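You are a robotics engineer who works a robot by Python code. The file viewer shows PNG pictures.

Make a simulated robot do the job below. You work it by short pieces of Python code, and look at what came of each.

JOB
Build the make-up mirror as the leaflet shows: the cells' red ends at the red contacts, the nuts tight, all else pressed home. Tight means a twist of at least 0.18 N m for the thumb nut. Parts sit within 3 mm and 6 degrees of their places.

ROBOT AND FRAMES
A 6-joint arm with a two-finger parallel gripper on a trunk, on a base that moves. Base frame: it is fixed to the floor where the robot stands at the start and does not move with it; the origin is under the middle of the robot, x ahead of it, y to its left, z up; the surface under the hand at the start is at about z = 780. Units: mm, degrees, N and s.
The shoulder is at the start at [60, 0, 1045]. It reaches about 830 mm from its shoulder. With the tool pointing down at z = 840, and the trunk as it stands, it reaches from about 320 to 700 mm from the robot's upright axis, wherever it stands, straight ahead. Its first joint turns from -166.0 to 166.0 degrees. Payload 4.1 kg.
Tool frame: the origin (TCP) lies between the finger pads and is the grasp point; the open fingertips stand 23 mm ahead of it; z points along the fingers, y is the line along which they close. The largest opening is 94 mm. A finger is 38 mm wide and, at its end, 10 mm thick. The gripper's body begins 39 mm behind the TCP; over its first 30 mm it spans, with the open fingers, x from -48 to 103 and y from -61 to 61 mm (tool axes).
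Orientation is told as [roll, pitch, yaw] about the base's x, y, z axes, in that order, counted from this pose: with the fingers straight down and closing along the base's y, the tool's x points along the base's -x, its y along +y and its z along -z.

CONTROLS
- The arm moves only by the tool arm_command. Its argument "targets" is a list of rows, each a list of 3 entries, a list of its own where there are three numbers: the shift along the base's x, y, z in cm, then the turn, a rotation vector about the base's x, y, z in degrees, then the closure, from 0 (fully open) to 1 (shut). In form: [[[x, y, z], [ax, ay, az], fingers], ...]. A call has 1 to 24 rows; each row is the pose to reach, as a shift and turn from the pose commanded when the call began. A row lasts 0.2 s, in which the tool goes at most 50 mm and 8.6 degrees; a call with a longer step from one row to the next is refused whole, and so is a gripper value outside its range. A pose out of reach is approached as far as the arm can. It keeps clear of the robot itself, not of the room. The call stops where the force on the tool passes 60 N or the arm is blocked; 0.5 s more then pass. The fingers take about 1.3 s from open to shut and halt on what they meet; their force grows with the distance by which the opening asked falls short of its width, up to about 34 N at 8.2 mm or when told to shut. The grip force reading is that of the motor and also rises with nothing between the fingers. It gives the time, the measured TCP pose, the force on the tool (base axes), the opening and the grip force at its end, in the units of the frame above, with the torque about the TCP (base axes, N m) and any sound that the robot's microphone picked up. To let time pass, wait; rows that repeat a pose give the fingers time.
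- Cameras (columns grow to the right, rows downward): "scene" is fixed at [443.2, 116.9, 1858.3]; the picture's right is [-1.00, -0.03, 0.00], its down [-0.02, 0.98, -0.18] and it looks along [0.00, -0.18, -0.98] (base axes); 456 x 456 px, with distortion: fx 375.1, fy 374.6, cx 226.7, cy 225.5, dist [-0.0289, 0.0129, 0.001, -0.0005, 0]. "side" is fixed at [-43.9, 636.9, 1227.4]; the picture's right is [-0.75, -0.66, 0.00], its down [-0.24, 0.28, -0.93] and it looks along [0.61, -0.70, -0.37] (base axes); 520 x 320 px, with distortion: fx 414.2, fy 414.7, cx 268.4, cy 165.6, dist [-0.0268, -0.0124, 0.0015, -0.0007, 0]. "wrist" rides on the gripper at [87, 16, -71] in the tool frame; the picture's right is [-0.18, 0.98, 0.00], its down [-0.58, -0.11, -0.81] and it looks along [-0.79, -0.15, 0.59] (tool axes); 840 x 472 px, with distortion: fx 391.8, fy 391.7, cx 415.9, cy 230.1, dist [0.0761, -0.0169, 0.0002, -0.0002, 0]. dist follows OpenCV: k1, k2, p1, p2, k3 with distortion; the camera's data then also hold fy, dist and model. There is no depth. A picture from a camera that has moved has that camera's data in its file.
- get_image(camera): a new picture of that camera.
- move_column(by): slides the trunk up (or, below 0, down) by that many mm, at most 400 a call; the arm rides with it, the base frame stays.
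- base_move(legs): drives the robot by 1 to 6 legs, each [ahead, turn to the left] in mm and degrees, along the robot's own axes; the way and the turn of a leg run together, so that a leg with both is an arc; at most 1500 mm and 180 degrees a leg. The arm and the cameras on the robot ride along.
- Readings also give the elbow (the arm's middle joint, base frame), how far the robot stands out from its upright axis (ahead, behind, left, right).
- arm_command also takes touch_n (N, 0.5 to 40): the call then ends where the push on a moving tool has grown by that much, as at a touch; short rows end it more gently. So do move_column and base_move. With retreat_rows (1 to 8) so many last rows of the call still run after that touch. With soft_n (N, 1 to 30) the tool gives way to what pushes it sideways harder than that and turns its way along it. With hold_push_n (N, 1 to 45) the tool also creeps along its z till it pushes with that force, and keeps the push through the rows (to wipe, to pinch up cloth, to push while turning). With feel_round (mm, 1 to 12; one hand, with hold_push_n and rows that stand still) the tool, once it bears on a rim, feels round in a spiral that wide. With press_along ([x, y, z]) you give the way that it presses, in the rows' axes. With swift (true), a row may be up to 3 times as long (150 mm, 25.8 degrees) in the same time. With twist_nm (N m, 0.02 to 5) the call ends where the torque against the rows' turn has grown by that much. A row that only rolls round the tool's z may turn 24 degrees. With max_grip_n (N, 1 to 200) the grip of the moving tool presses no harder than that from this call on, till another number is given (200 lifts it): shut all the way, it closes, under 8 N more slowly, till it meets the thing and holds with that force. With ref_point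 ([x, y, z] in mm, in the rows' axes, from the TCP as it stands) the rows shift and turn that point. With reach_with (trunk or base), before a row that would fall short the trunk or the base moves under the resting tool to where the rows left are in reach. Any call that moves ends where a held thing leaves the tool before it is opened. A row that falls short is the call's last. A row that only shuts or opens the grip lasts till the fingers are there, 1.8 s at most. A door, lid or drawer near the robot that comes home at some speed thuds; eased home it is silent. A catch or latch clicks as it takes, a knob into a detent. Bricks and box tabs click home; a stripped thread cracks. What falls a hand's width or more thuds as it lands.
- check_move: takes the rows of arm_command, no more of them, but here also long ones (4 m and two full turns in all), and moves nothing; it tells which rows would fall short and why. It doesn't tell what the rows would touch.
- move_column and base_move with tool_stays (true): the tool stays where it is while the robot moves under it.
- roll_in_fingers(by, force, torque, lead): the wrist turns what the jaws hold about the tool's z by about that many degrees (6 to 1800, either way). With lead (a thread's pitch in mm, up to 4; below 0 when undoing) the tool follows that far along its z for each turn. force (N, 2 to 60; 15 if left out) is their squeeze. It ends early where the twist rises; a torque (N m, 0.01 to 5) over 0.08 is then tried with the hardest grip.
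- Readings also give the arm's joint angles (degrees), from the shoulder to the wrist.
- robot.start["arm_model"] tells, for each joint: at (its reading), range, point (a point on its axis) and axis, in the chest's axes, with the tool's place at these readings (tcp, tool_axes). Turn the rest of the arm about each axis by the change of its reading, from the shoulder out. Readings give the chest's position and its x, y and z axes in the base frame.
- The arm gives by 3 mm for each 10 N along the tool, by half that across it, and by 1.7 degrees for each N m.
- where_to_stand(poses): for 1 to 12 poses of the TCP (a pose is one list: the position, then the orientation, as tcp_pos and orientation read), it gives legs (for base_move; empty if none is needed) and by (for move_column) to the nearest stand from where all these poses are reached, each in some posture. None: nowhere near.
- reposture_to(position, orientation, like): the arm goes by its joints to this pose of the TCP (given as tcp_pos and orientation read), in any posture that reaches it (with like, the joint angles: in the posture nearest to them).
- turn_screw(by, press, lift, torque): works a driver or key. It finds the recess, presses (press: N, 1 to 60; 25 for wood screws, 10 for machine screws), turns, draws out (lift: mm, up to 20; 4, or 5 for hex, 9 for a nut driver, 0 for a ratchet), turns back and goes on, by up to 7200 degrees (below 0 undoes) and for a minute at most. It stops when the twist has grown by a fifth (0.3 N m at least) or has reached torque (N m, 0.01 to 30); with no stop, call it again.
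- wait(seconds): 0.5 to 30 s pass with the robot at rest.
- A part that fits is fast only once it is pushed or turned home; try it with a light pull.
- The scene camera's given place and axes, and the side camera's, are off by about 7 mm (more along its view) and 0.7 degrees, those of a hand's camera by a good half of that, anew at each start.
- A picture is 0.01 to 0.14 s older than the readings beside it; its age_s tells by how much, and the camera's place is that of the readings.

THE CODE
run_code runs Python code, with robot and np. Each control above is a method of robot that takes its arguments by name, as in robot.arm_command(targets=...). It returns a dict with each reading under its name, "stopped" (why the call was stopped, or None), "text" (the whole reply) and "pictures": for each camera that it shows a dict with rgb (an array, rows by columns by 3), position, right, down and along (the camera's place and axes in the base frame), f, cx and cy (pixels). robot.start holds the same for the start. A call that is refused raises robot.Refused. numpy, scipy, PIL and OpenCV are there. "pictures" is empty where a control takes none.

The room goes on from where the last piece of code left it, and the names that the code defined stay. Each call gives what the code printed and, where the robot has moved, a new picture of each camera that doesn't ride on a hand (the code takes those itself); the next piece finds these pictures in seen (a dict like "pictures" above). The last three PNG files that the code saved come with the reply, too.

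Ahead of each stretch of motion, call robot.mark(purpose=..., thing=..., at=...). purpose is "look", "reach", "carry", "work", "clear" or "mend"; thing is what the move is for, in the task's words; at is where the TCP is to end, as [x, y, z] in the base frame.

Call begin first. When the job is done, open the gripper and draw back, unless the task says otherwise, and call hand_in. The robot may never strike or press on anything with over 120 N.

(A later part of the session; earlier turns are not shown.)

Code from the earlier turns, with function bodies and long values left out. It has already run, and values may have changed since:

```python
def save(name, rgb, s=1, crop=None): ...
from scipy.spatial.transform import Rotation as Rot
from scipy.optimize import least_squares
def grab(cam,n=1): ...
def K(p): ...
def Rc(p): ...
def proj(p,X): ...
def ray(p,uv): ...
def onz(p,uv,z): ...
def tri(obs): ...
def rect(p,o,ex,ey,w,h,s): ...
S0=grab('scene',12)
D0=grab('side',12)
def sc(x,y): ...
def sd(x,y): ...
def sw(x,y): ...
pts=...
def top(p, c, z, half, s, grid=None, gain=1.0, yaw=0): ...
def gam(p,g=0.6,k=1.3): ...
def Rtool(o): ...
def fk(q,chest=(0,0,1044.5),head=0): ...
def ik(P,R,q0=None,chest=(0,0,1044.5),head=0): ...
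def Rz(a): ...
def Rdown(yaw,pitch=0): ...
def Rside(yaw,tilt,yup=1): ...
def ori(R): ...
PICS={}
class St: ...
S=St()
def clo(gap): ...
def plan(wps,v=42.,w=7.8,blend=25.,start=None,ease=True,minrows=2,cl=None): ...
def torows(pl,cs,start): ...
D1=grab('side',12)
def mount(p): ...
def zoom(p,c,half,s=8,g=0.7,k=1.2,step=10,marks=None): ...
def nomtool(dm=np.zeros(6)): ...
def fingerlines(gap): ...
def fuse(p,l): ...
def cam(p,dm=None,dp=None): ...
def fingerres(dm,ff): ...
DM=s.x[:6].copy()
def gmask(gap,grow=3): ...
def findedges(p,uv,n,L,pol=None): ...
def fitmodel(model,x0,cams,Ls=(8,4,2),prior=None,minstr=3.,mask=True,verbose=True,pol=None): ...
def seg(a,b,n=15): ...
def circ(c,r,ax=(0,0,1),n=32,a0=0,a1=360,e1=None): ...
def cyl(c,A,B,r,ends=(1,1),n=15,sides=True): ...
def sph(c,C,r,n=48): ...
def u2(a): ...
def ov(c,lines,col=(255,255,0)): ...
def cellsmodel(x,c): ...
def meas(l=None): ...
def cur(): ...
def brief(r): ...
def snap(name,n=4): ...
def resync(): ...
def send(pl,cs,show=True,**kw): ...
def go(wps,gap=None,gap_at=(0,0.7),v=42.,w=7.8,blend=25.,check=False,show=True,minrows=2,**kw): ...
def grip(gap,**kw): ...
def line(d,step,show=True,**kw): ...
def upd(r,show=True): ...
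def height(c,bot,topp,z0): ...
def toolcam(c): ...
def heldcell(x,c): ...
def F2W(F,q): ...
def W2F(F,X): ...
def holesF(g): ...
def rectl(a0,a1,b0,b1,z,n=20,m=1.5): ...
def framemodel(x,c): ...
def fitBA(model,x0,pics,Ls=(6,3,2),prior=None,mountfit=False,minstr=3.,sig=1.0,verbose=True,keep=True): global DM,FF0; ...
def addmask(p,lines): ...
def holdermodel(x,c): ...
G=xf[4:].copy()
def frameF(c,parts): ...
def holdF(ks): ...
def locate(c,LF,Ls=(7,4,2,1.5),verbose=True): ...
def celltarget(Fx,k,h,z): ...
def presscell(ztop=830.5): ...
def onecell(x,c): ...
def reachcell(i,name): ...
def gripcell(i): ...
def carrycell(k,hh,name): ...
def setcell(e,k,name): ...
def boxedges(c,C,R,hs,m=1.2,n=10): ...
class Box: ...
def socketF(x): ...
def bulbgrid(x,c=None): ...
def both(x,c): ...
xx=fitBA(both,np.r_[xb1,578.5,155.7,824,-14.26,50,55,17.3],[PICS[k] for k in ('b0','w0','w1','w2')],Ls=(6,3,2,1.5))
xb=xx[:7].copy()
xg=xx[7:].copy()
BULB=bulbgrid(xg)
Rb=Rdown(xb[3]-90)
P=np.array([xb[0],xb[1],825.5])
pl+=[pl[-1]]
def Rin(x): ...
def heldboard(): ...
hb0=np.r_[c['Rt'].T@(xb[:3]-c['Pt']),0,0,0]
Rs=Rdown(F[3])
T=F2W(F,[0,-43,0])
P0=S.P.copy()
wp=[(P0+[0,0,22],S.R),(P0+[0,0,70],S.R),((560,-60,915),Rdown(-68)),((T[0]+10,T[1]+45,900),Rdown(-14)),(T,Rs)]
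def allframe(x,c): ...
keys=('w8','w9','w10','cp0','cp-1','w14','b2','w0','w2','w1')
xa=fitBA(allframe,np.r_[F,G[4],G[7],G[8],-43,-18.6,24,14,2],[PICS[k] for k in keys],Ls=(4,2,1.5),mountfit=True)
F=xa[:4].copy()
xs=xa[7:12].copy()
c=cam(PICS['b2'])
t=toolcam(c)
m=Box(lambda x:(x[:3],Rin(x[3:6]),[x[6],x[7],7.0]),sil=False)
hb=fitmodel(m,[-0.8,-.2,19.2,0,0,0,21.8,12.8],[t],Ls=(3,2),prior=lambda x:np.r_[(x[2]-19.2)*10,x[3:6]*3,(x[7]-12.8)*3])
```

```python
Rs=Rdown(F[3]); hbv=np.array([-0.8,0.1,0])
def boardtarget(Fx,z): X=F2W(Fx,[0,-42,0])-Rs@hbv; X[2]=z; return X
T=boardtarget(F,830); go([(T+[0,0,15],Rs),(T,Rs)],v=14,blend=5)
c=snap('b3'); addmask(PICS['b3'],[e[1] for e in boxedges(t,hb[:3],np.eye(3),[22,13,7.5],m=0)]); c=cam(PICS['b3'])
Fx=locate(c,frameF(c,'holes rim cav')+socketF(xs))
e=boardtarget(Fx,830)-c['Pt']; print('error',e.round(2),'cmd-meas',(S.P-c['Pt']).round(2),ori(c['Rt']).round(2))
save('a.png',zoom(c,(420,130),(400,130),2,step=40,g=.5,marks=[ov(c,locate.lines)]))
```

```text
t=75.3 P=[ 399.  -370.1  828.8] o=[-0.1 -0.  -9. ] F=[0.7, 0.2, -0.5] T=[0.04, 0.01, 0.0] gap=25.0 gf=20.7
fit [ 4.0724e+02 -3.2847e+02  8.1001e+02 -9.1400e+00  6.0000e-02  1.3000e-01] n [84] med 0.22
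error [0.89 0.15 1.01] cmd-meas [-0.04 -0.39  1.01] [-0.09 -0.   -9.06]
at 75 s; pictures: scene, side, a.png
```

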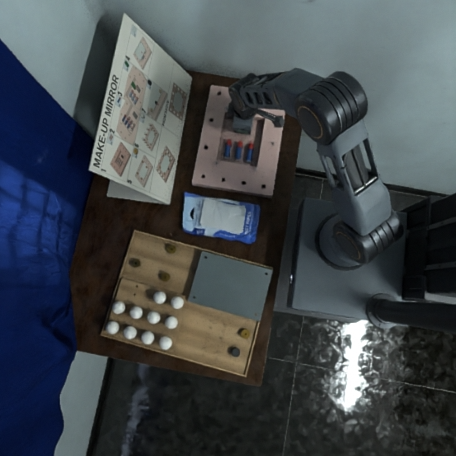

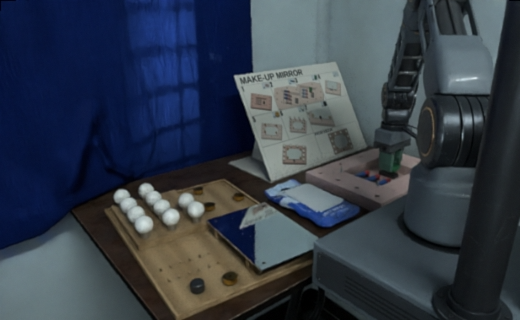

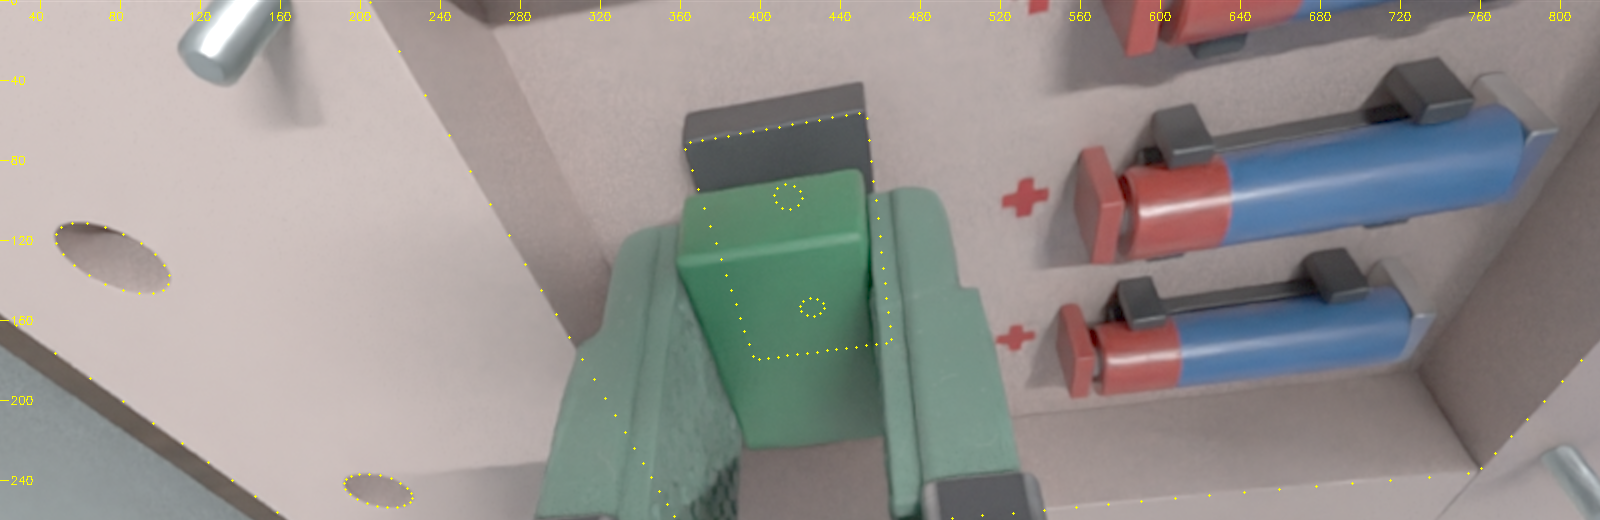

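```python
P=S.P+[0.6,0.2,0]; R=S.R; z=lambda v: np.array([P[0],P[1],v])
S.P[:2]=S.P[:2]  # commanded pose as tracked
zs=[828,826.5,825.3,824.1,822.9,821.7,820.5,819.3,818.1,817]
r=send([(z(v),R,0) for v in zs],[S.c]*len(zs),touch_n=7,max_grip_n=34)
if r['stopped']: S.P=z(meas()[0][2]); S.R=R
c=snap('b4'); print(c['Pt'])
save('a.png',zoom(c,(410,130),(130,110),4,step=20,g=.5))
```

```text
t=77.8 P=[ 400.  -370.2  822.7] o=[-0.1 -0.  -8.9] F=[-0.3, 0.0, -1.1] T=[-0.01, -0.02, 0.06] gap=24.8 gf=33.4
   >> ["stopped in row 10: the force on the tool changed by as much as was asked; the commanded pose now lies on the row's line, as far along as the tool got"]
[ 400.19198986 -370.11378296  822.61177022]
at 78 s; pictures: scene, side, a.png
```

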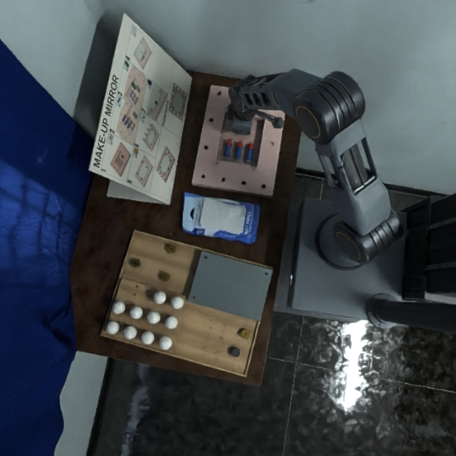

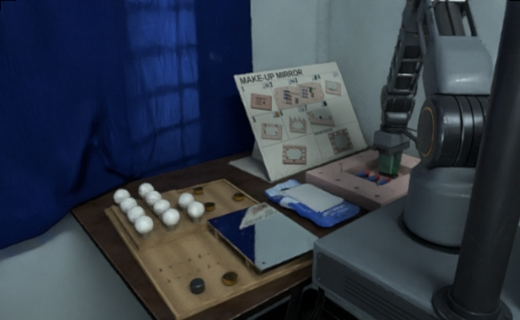

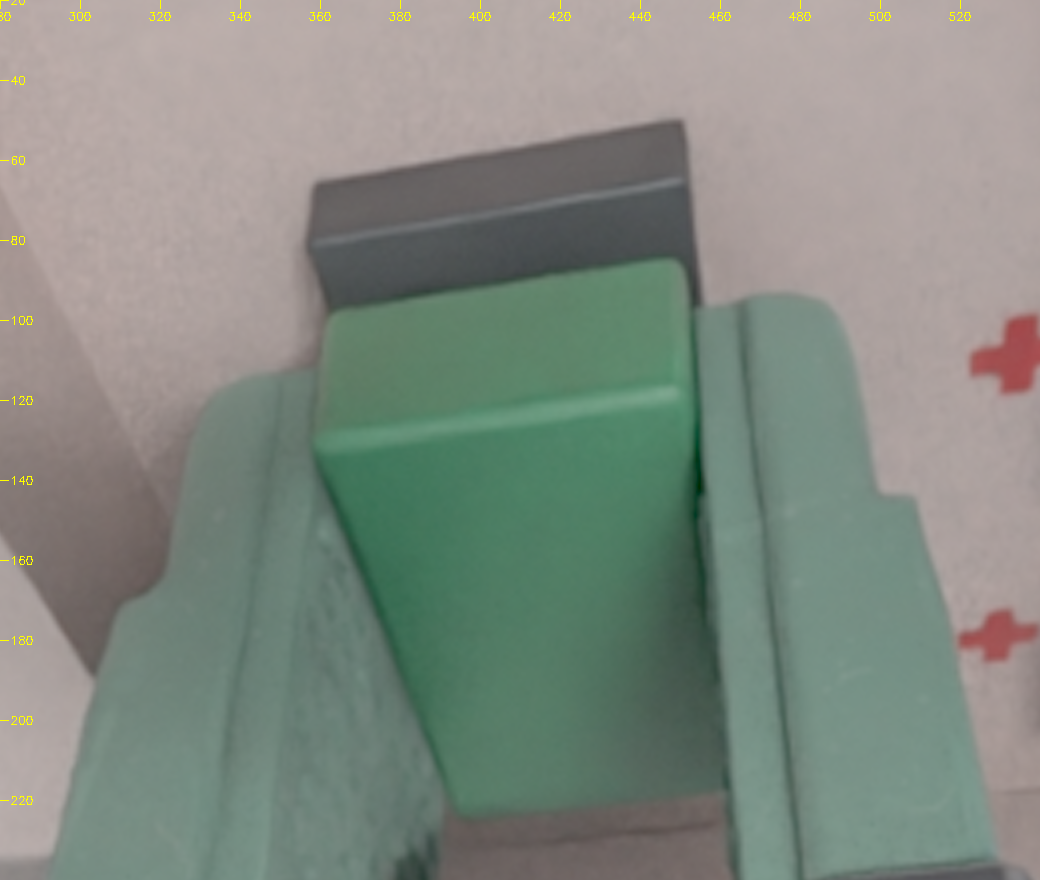

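```python
robot.mark(purpose='work',thing='green board',at=[400,-370.2,818])
r=line([-0.4,0.3,-13],1.3,touch_n=26)
c=snap('b5'); print(c['Pt'],S.P)
save('a.png',zoom(c,(410,130),(130,110),4,step=20,g=.5))
```

```text
t=80.2 P=[ 399.9 -370.8  817.6] o=[-0.2 -0.2 -8.9] F=[-1.5, 2.4, 19.2] T=[0.07, 0.03, 0.07] gap=24.8 gf=33.2
   >> ['heard: snap']
[ 400.17530539 -370.81325689  817.79231673] [ 399.03850459 -369.94979435  809.72330074]
at 80 s; pictures: scene, side, a.png
```

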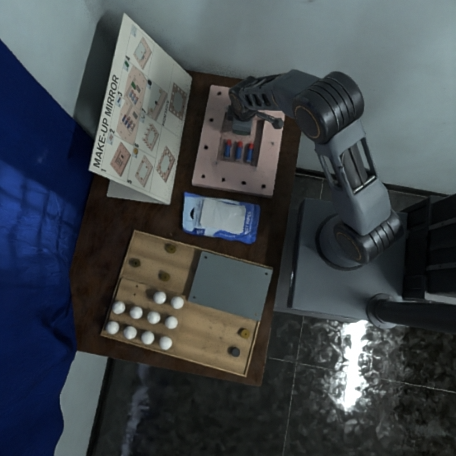

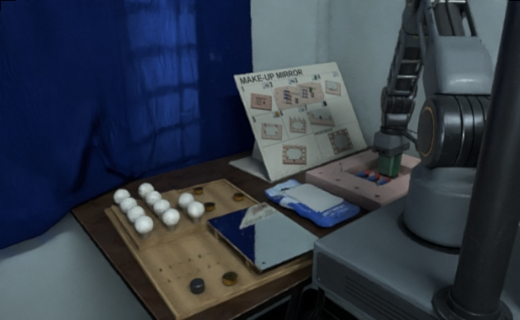

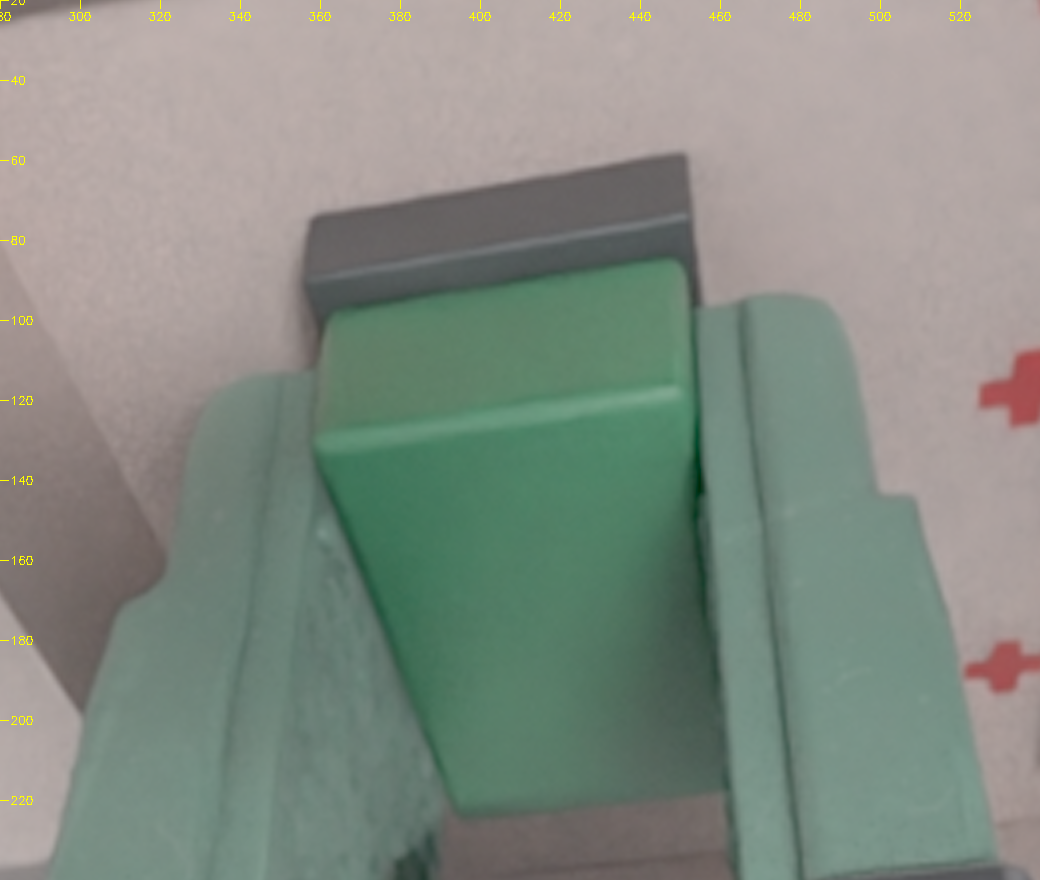

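```python
def studmodel(x,c):
    sa,sb,hs,r=x[:4]; L=[]
    for s in (-1,1):
        for t_ in (-1,1):
            A=F2W(F,[s*sa,t_*sb,0]); L+=cyl(c,A+[0,0,2],A+[0,0,hs-.7],r,ends=(0,0),n=8); L+=cyl(c,A,A+[0,0,hs-.4],r-.2,ends=(0,1),sides=False)[:1]
            L[-1]=cyl(c,A,A+[0,0,hs-.4],r-.2,ends=(0,1),sides=False)[1]
            L+=cyl(c,A,A+[0,0,hs],r,ends=(1,0),sides=False)[:1]
    return L
cs_=[cam(PICS[k]) for k in ('w8','w9','w14','b2','b3','cp-1')]
for n,o in {'NL top':[(cs_[0],sw(520,234)),(cs_[1],sw(222,8)),(cs_[2],sw(475,73)),(cs_[5],(249,12))],'FL top':[(cs_[0],sw(957,291)),(cs_[3],sw(1535,337))],'shaft':[(cs_[0],sw(435,417)),(cs_[1],sw(370,387)),(cs_[2],sw(544,541))],'NR top':[(cs_[0],sw(577,567)),(cs_[4],(123,30))]}.items():
    X,e=tri(o); print(n,W2F(F,X).round(1),e)
xst=fitmodel(studmodel,[58,88,14,2.5],cs_,Ls=(5,3,2,1.5))
save('a.png',np.hstack([zoom(cs_[2],(245,30),(35,30),8,marks=[ov(cs_[2],studmodel(xst,cs_[2]))]),zoom(cs_[3],(757,156),(35,30),8,marks=[ov(cs_[3],studmodel(xst,cs_[3]))]),zoom(cs_[4],(135,30),(35,30),8,marks=[ov(cs_[4],studmodel(xst,cs_[4]))])]))
S2=grab('scene',16); D2=grab('side',16)
save('b.png',zoom(D2,(262,240),(70,45),12,g=.6,k=1.4))
c3=cam(PICS['w3']); c2=cam(PICS['w2'])
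save('c.png',np.hstack([zoom(cam(PICS['w4']),(200,130),(200,130),2,step=40),zoom(c3,(200,130),(200,130),2,step=40)]))
```

```text
NL top [-58.5  88.4  13.2] [array([-0.5,  0.5]), array([ 0.2, -0.6]), array([ 0.5, -1. ]), array([0. , 0.2])]
FL top [57.7 90.1 13.3] [array([1.6, 1.8]), array([ 1.7, -3.2])]
shaft [-97.6   0.7   8.9] [array([-0.1,  1. ]), array([-0.2, -0.3]), array([ 0.1, -1.4])]
NR top [-57.6 -88.5  14. ] [array([-0. , -0.1]), array([-0. ,  0.4])]
fit [57.89 88.48 14.77  2.1 ] n [26, 8, 19, 16, 23, 19] med 0.22
at 80 s; pictures: a.png, b.png, c.png
```

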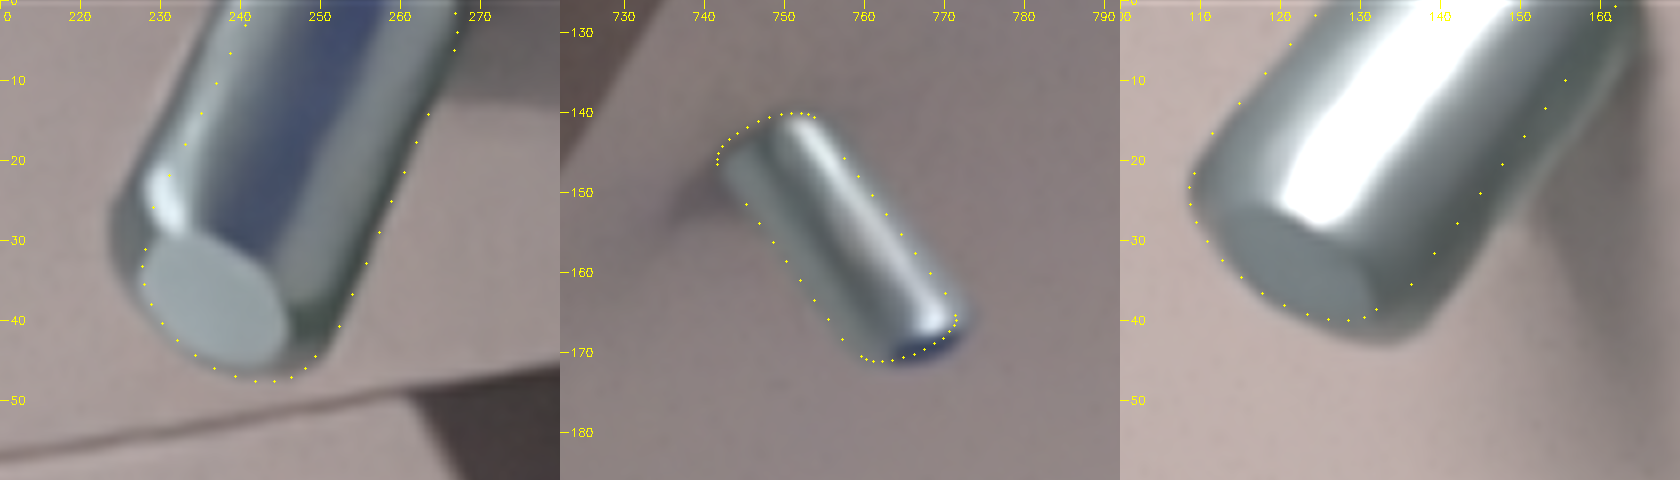

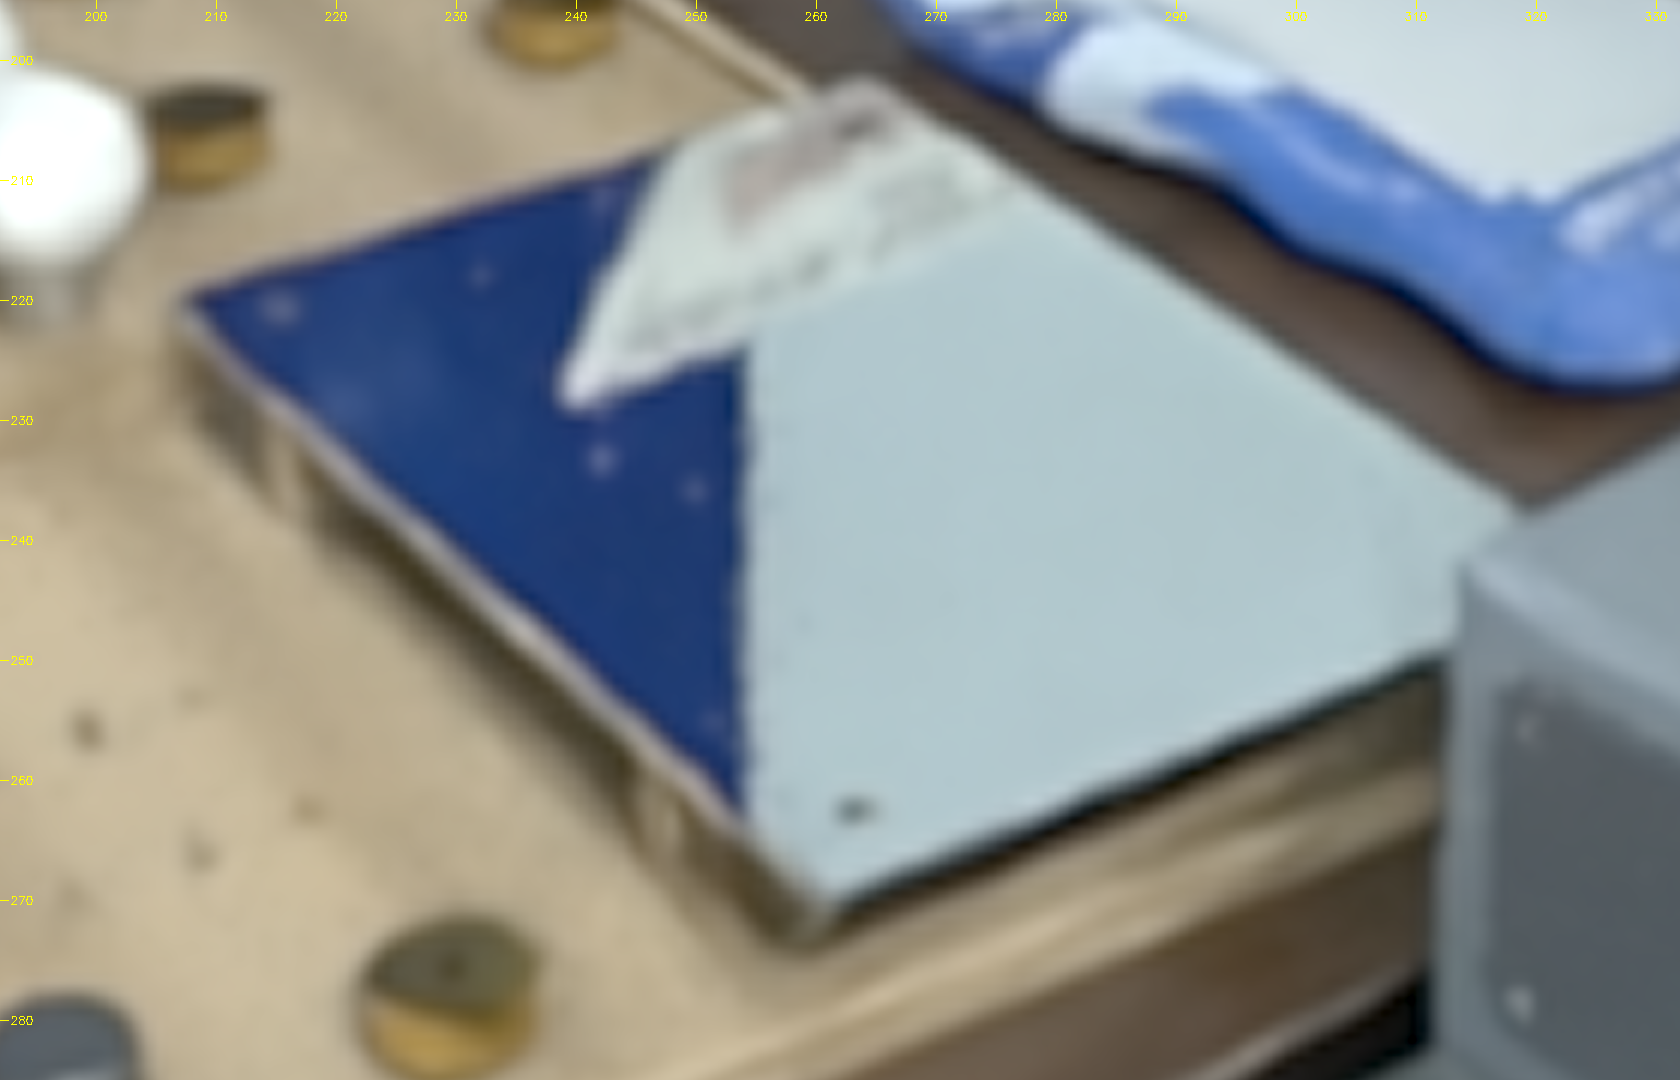

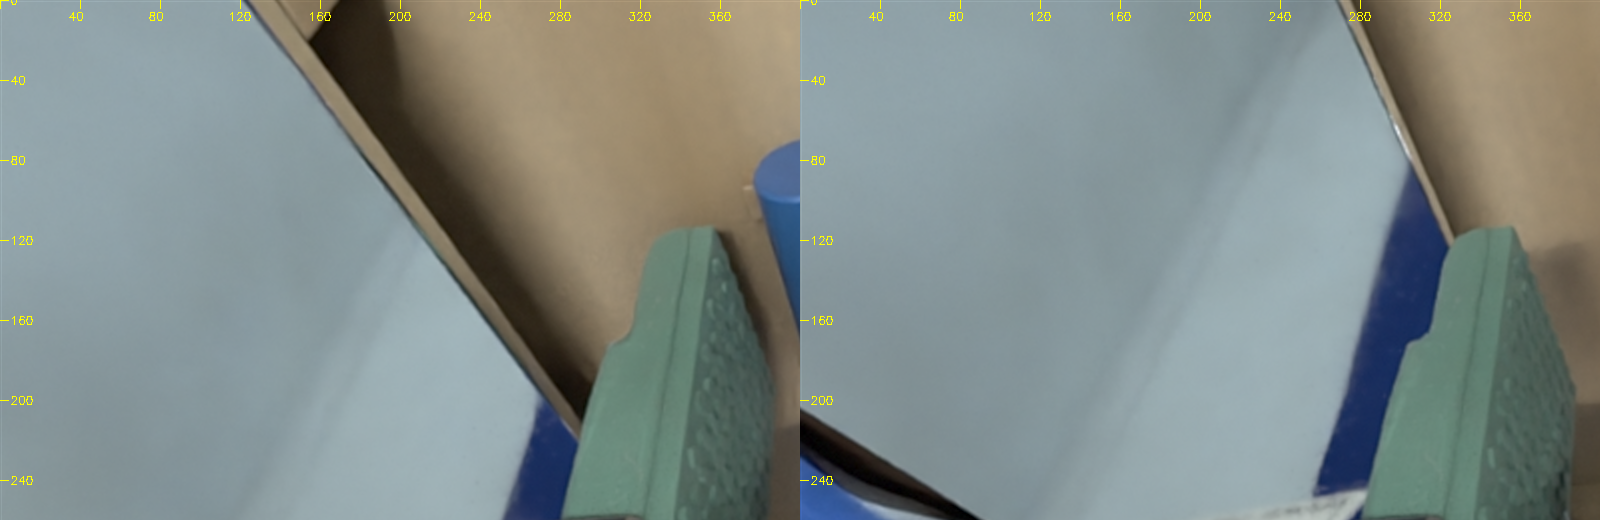

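```python
def mirrorL(c,C,R,th=3.,rh=3.1,hs=(100,70)):
    L=[C+l@R.T for l in rectl(-hs[0],hs[0],-hs[1],hs[1],0,40,2)]
    L+=[C+circ((s*88,t_*58,0),rh,n=12)@R.T for s in (-1,1) for t_ in (-1,1)]
    return L
cw=[cam(PICS[k]) for k in ('w2','w3','b0','w0')]
print(tri([(cw[0],(257,176.3)),(cw[1],sw(313,564)),(cw[2],(223,297.3))]), onz(cw[0],(425.5,158),808))
def mm(x,c): return mirrorL(c,x[:3],Rz(x[3]),rh=x[4],hs=x[5:7])
xm=fitmodel(mm,[432,108,808.5,-14.3,3.1,100,70],cw[:3],Ls=(8,4,2,1.5))
save('a.png',zoom(cw[0],(280,110),(200,110),4,step=20,marks=[ov(cw[0],mm(xm,cw[0]))]))
# fixed cameras
S3=grab('scene',4)
def known(x,c): return [F2W(F,l) for l in [circ(q,6.2,n=10) for q in holesF(G)]+rectl(-120,120,-160,160,0,30,4)]+[l for C in BULB for l in sph(c,C,17.3,16)]+mirrorL(c,xm[:3],Rz(xm[3]))[:4]
def ptcal(p,pairs):
    s=least_squares(lambda d:np.r_[np.concatenate([proj(cam(p,dp=d),X)-uv for X,uv in pairs]),d/np.array([7,7,10,.7,.7,.7])*.5],np.zeros(6)); print(s.x.round(2),abs(s.fun[:-6]).max().round(2)); return s.x
corn=[F2W(F,q) for q in [(-120,160,0),(120,160,0),(120,-160,0),(-120,-160,0)]]
S0['dp']=ptcal(S0,list(zip(corn+[BULB[6],BULB[0],BULB[9]],[pts[k][0] for k in ('frame NL','frame FL','frame FR','frame NR','bulb','bulb2','bulb3')])))
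D0['dp']=ptcal(D0,list(zip(corn+[BULB[6],BULB[0],BULB[9]],[pts[k][1] for k in ('frame NL','frame FL','frame FR','frame NR','bulb','bulb2','bulb3')])))
m=np.zeros((456,456),np.uint8); m[215:290,185:]=1; S0['mask']=m
fitBA(known,[0.],[S0],Ls=(2,1.5,1),prior=lambda x:x)
def knownD(x,c): return [F2W(F,l) for l in rectl(-120,120,-160,160,0,30,4)]+[l for C in BULB[[0,2,6,9,5]] for l in sph(c,C,17.3,16)]+mirrorL(c,xm[:3],Rz(xm[3]))[:4]
fitBA(knownD,[0.],[D0],Ls=(2,1.5,1),prior=lambda x:x)
DPS=S0['dp'].copy(); DPD=D0['dp'].copy()
def fixed(name,n=8):
    p=grab(name,n); p['dp']=DPS if name=='scene' else DPD; return cam(p)
s0=cam(S0); d0=cam(D0)
save('b.png',zoom(s0,(200,230),(120,150),4,step=20,marks=[ov(s0,known(0,s0),(255,0,0))]))
save('c.png',zoom(d0,(280,220),(190,90),4,step=20,marks=[ov(d0,knownD(0,d0),(255,0,0))]))
```

```text
(array([503.03515792,  28.99470291, 809.10587346]), [array([0.4, 0.1]), array([-0.3, -0.3]), array([0.1, 0.2])]) [532.89338311 140.6959324  808.        ]
fit [432.15 106.94 809.11 -14.45   3.19 103.02  72.74] n [72, 46, 41] med 0.12
[-4.29  8.48 11.31  0.33 -0.13 -0.61] 1.41
[-0.78 -3.22 -0.34  0.15 -0.01  0.02] 0.51
BA [0.] n [197] med 0.10
   dp [-0.53  6.04  9.93  0.42  0.11 -0.62]
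BA [0.] n [162] med 0.10
   dp [-4.7  -8.67  2.88  0.37  0.1   0.37]
at 80 s; pictures: a.png, b.png, c.png
```

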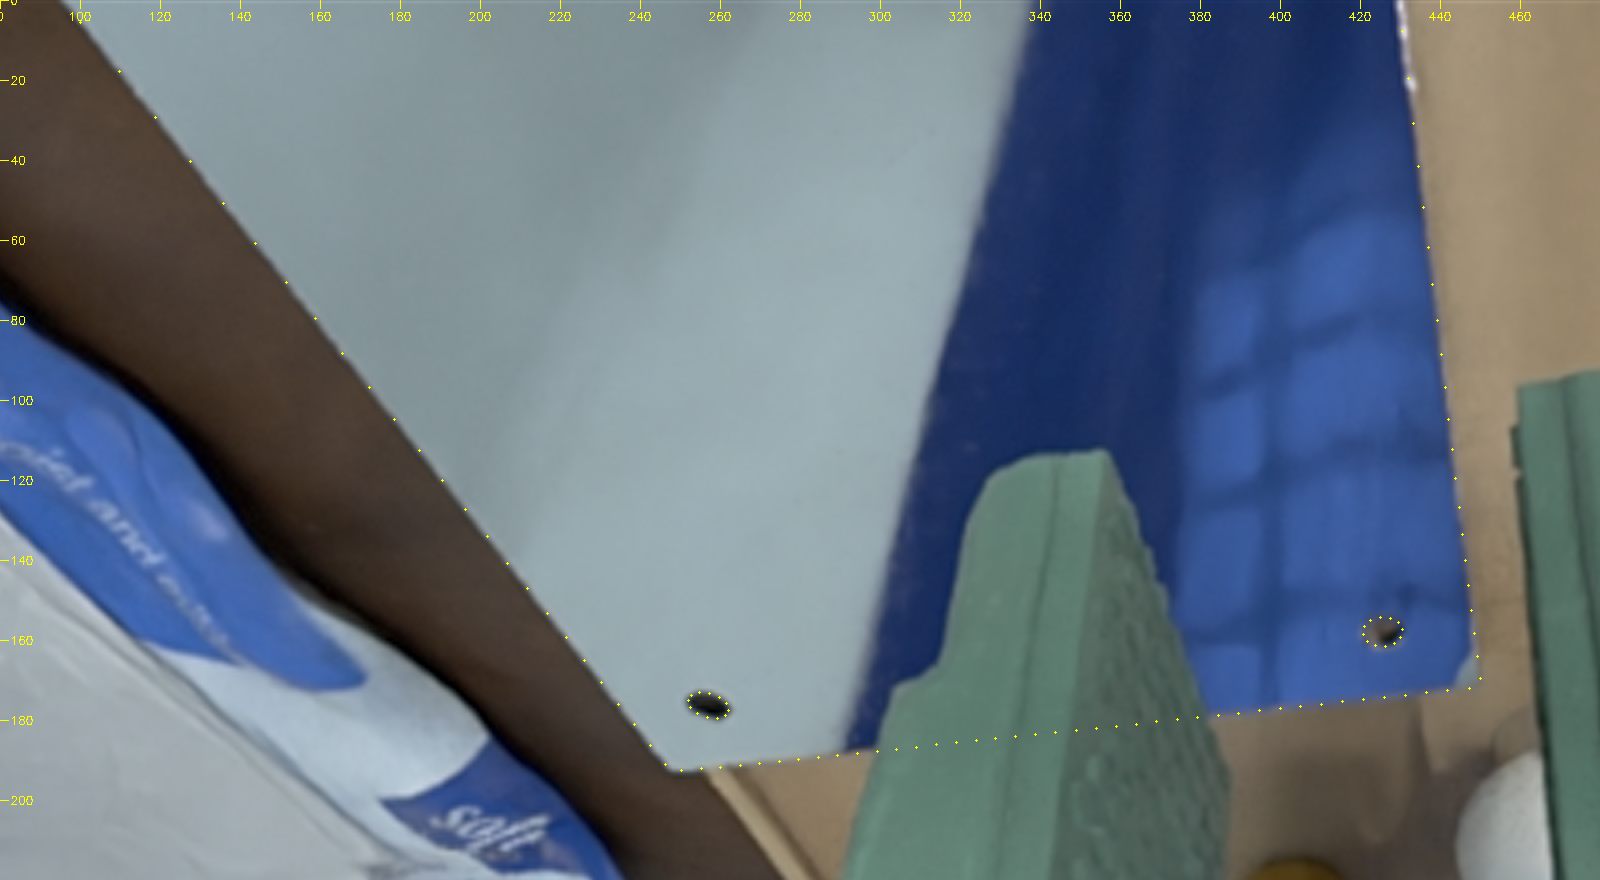

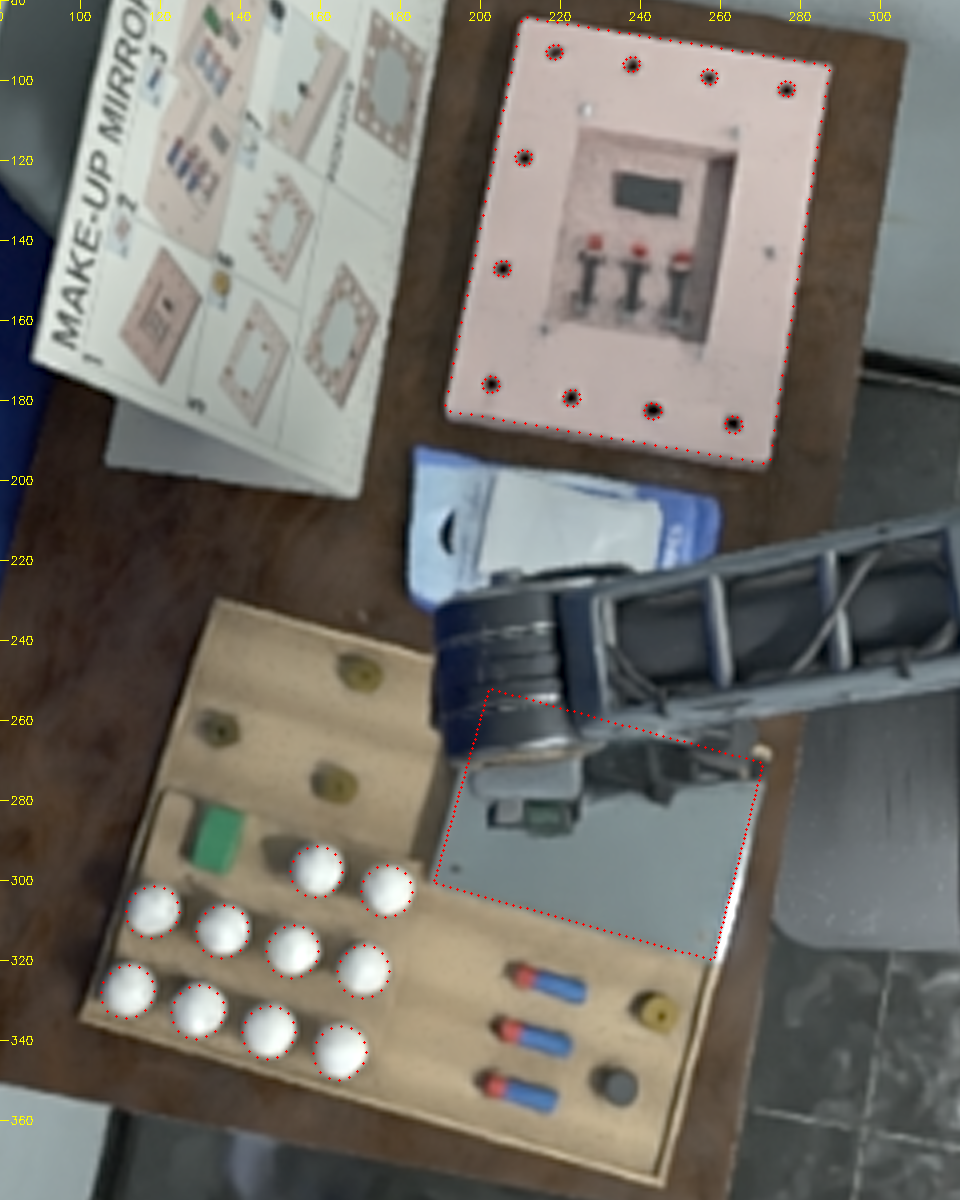

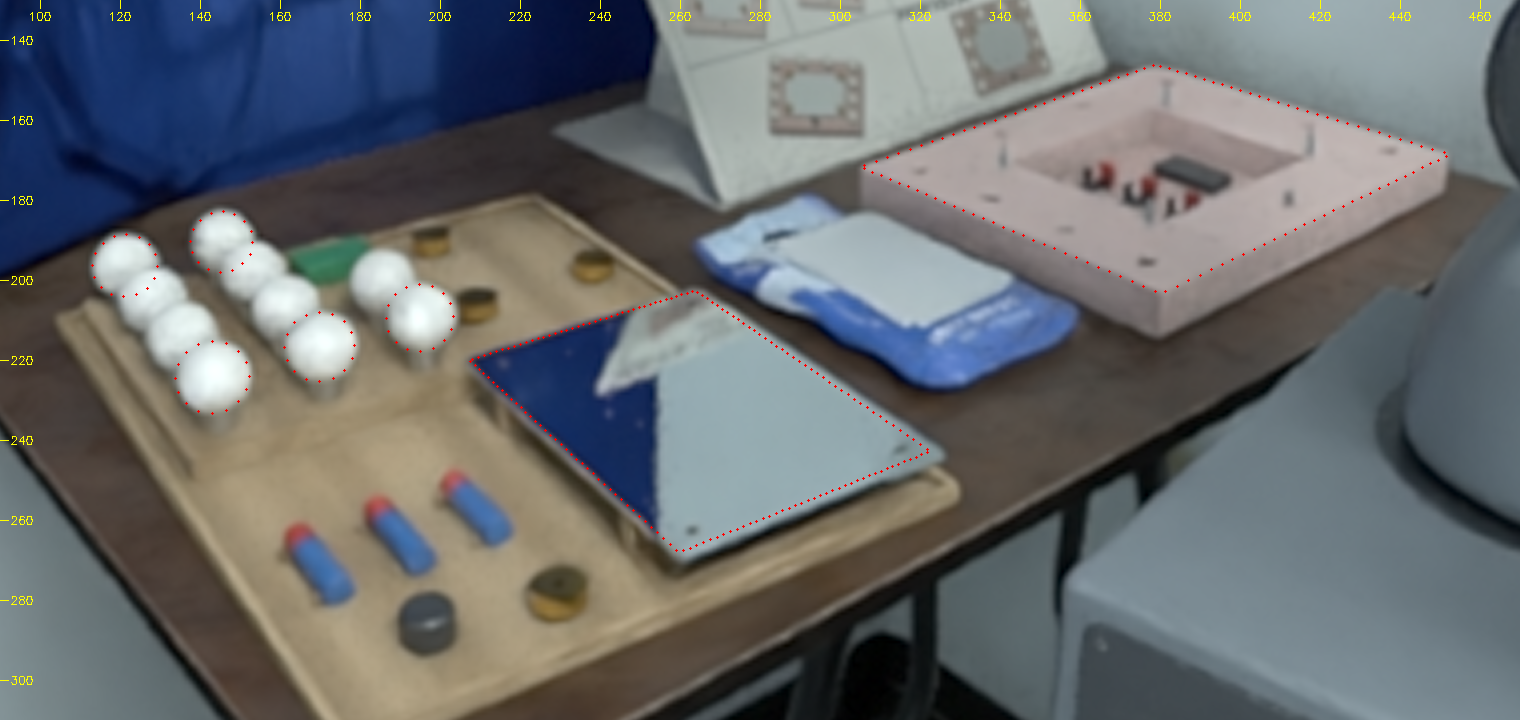

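```python
MH=(103,73)
def known(x,c): return [F2W(F,l) for l in [circ(q,6.2,n=10) for q in holesF(G)]+rectl(-120,120,-160,160,0,30,4)]+[l for C in BULB for l in sph(c,C,17.3,16)]+mirrorL(c,xm[:3],Rz(xm[3]),hs=MH)[:4]
def knownD(x,c): return [F2W(F,l) for l in rectl(-120,120,-160,160,0,30,4)]+[l for C in BULB[[0,2,6,9,5]] for l in sph(c,C,17.3,16)]+mirrorL(c,xm[:3],Rz(xm[3]),hs=MH)[:4]
fitBA(known,[0.],[S0],Ls=(2,1.5,1),prior=lambda x:x); fitBA(knownD,[0.],[D0],Ls=(2,1.5,1),prior=lambda x:x)
DPS=S0['dp'].copy(); DPD=D0['dp'].copy(); s0=cam(S0); d0=cam(D0); D1['dp']=DPD; d1=cam(D1); S2['dp']=DPS; s2=cam(S2)
ct=nomtool(DM)
def onplane(p,uv,n,d0_):
    r=ray(p,uv)[0]; n=np.array(n,float); return p['position']+r*(d0_-n@p['position'])/(n@r)
for q in [(312,622),(1373,532)]: print('front',onz(ct,sw(*q),-39).round(1))
for q in [(210,845),(1497,788),(175,940),(1565,940),(235,852),(1485,812)]: print('x=26',onplane(ct,sw(*q),(1,0,0),26.5).round(1),'y=46',onplane(ct,sw(*q),(0,1,0),46*np.sign(q[0]-840)).round(1))
def wire(lo_,hi_):
    C=(np.array(lo_)+hi_)/2.; hs=(np.array(hi_)-lo_)/2.
    return np.concatenate([e[1] for e in boxedges({'position':np.zeros(3)},C,np.eye(3),hs,m=0,n=25)])
Wf=np.concatenate([wire((-26,-46,-55),(26,46,-39)),wire((-19,47,-28),(19,60,23)),wire((-19,-60,-28),(19,-47,23))]); Wg=wire((-30,-48,-95),(30,48,-55))
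ims=[]
for dcam,k,ctr in ((d0,'w0',(270,62)),(d1,'w1',(265,62))):
    c=cam(PICS[k]); ims.append(zoom(dcam,ctr,(48,62),9,g=.55,marks=[(proj(dcam,Wf@c['Rt'].T+c['Pt']),(255,0,0)),(proj(dcam,Wg@c['Rt'].T+c['Pt']),(255,255,0))]))
save('a.png',np.hstack(ims))
print('table edge',[W2F(F,onz(s2,q,780)).round(0) for q in [(306.5,91),(299.5,145),(261.5,384)]])
```

```text
BA [0.] n [219] med 0.09
   dp [-0.2   5.21 11.58  0.49  0.16 -0.58]
BA [0.] n [207] med 0.09
   dp [ 3.4  -2.87  3.21  0.28  0.26 -0.09]
front [ 25.8 -46.2 -39. ]
front [ 25.3  47.2 -39. ]
x=26 [ 26.5 -45.7 -58.1] y=46 [ 26.2 -46.  -58. ]
x=26 [ 26.5  46.4 -58.1] y=46 [ 27.3  46.  -58.3]
x=26 [ 26.5 -45.  -64.4] y=46 [ 25.5 -46.  -64.3]
x=26 [ 26.5  46.  -66. ] y=46 [ 26.6  46.  -66. ]
x=26 [ 26.5 -43.2 -58.8] y=46 [ 23.6 -46.  -58.1]
x=26 [ 26.5  45.1 -59.4] y=46 [ 24.8  46.  -59.1]
table edge [array([-180., -207.,  -30.]), array([-182.,  -23.,  -30.]), array([-174.,  685.,  -30.])]
at 80 s; pictures: a.png
```

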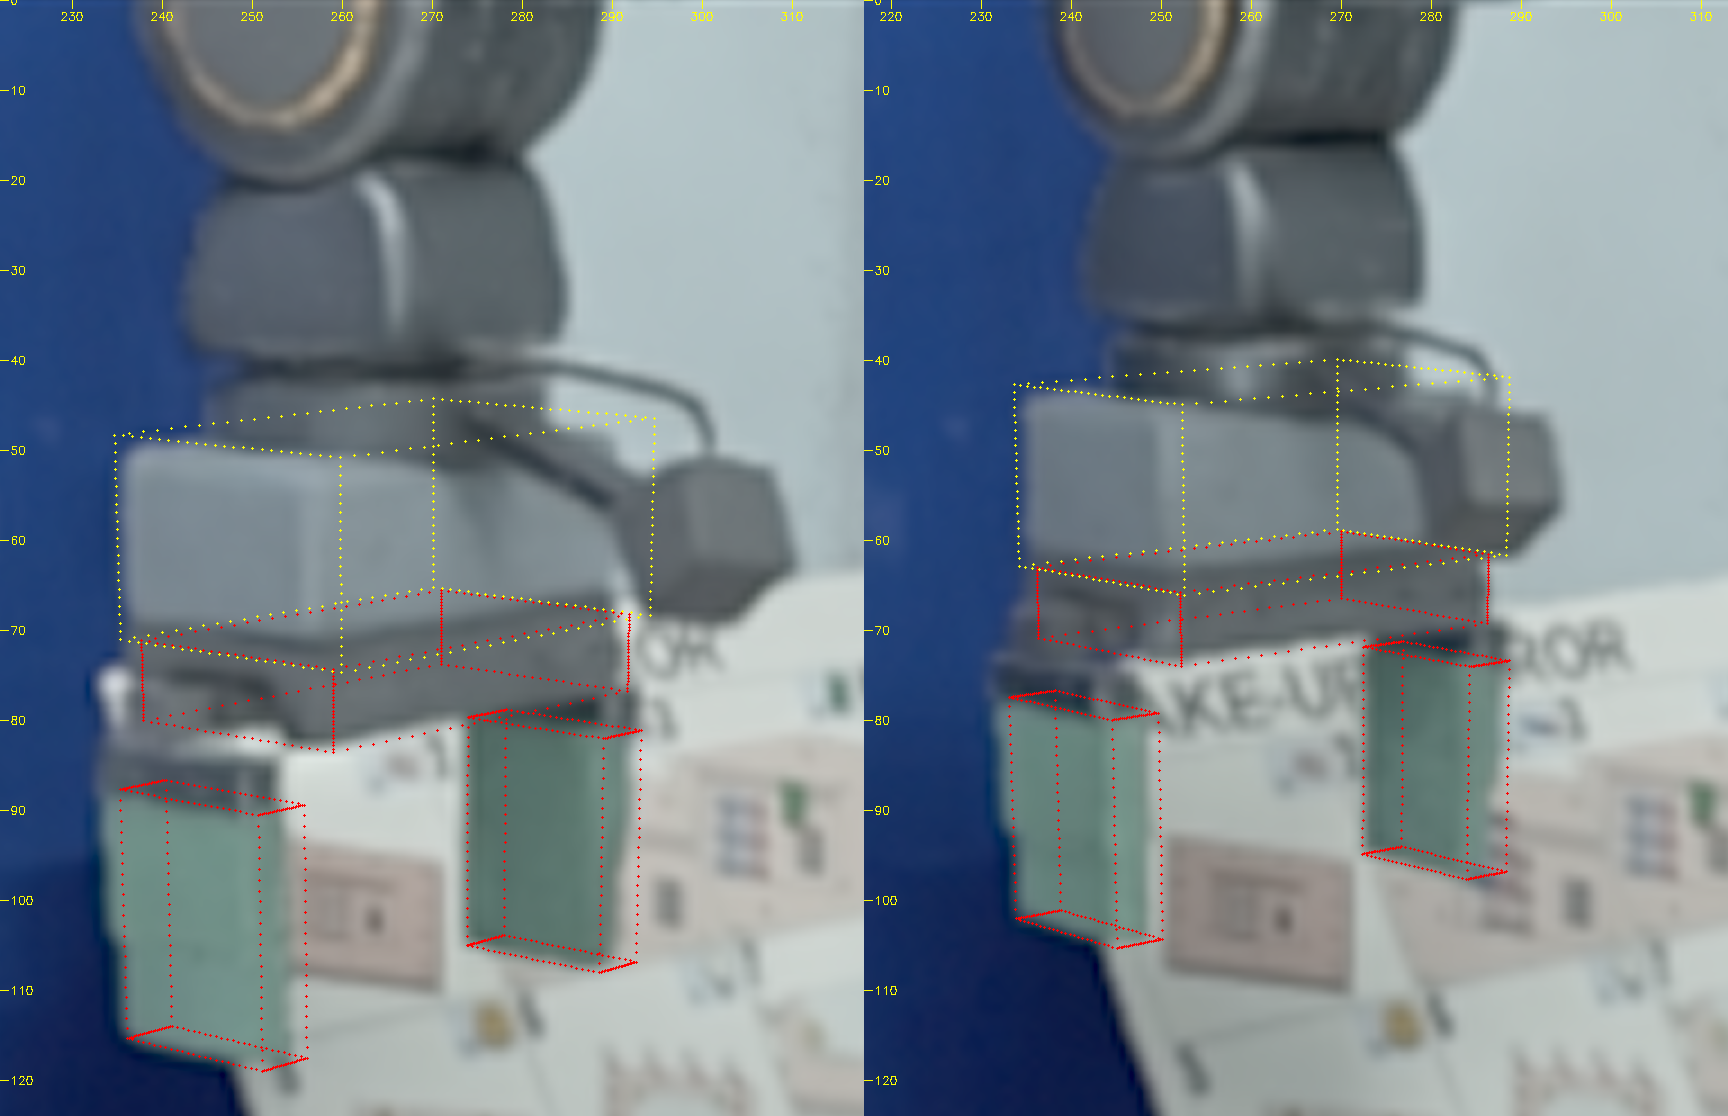

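```python
D2['dp']=DPD; d2=cam(D2)
def discmodel(x,c): return cyl(c,[x[0],x[1],785.3],[x[0],x[1],x[2]],x[3],n=4)
def disctop(x,c): return [circ([x[0],x[1],x[2]],x[3],n=24)]
print(tri([(s2,sc(700,1408)),(d2,sd(468,975))]),tri([(s2,sc(740,1334)),(d2,sd(600,945))]))
KN=fitmodel(discmodel,[420,287,800,11],[s2,d2],Ls=(2,1.5,1)); N4=fitmodel(discmodel,[392,237,797,12],[s2,d2],Ls=(2,1.5,1))
MC=xm[:3].copy(); MR=Rz(xm[3])
print('knob',(KN[:3]-MC)@MR,'nut4',(N4[:3]-MC)@MR)
thm=fitmodel(lambda x,c:[MC+seg((-60,73+x[0],0),(40,73+x[0],0),30)@MR.T+[0,0,x[1]],MC+seg((-60,73+x[0],-x[2]),(40,73+x[0],-x[2]),30)@MR.T+[0,0,x[1]]],[0,0,3.2],[cam(PICS[k]) for k in ('w3','w4','w5','c1')],Ls=(3,2,1.5),prior=lambda x:[x[0]*2,x[1]*2])
CH=np.array(S.r['chest position']); HD=S.r['robot x, y, heading'][2]; qn=np.array(S.r['joint angles']); print(qn)
def pickpose(u,yup,th=13,g=66,s=13,back=0):
    R=Rside(xm[3]-90,th,yup); E=MC+MR@[u,73,-3]; up=R[:,1]*yup
    return E-R[:,2]*(23-s+back)+up*(g/2-3),R
def placepose(b,yup,th=7,h=22,s=13):
    R=Rside(F[3],th,yup); E=F2W(F,[-72,b,h]); return E-R[:,2]*(23-s),R
for u,yup in ((26,-1),(-26,1)):
    P,R=pickpose(u,yup); q,e=ik(P,R,[-43,67,0,93,150,-90,79 if yup>0 else -101],CH,HD); print('pick',u,P.round(0),q.round(0),round(e,1),fk(q,CH,HD)[2][[2,4]].round(0))
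    P2,R2=placepose(u,yup); q,e=ik(P2,R2,[80,66,0,119,-80,-83,85*yup],CH,HD); print('place',u,P2.round(0),q.round(0),round(e,1),fk(q,CH,HD)[2][[2,4]].round(0))
    print(robot.where_to_stand(poses=[list(P)+list(ori(R)),list(P2)+list(ori(R2))])['text'])
```

```text
(array([416.79551192, 287.88553709, 796.65893711]), [array([-0.3,  0.4]), array([0.8, 0. ])]) (array([389.88252645, 238.12963797, 796.96333239]), [array([-0.4,  0.4]), array([ 0.9, -0. ])])
fit [417.6  288.57 798.44  12.06] n [3, 36] med 0.12
fit [392.56 236.29 793.7   14.07] n [27, 20] med 0.16
knob [-59.3994014  172.2538196  -10.66470045] nut4 [-70.61343974 115.38045888 -15.40352294]
fit [0.37 0.25 3.58] n [17, 10, 13, 35] med 0.13
[ 44.8  41.3   0.  105.3   0.   33.2 -43.9]
pick 26 [476. 174. 838.] [ -50.   68.    0.   77.  146. -107. -110.] 0.0 [[ 352.  190. 1131.]
 [ 519.  341.  877.]]
place 26 [ 329. -291.  833.] [  76.   56.    0.  135.  -74.  -86. -100.] 0.0 [[ 159. -288. 1193.]
 [ 156. -263.  855.]]
legs: [[0.0, -90.0], [-75.0, 0.0], [0.0, 90.0]]
by: 0.0
pick -26 [426. 187. 838.] [ -55.   64.    0.   85.  151. -104.   75.] 0.0 [[ 330.  205. 1148.]
 [ 469.  354.  877.]]
place -26 [ 321. -342.  833.] [ 78.  56.   0. 126. -77. -83.  88.] 0.0 [[ 146. -290. 1193.]
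 [ 148. -315.  855.]]
legs: []
by: 0.0
at 80 s; pictures: scene, side
```

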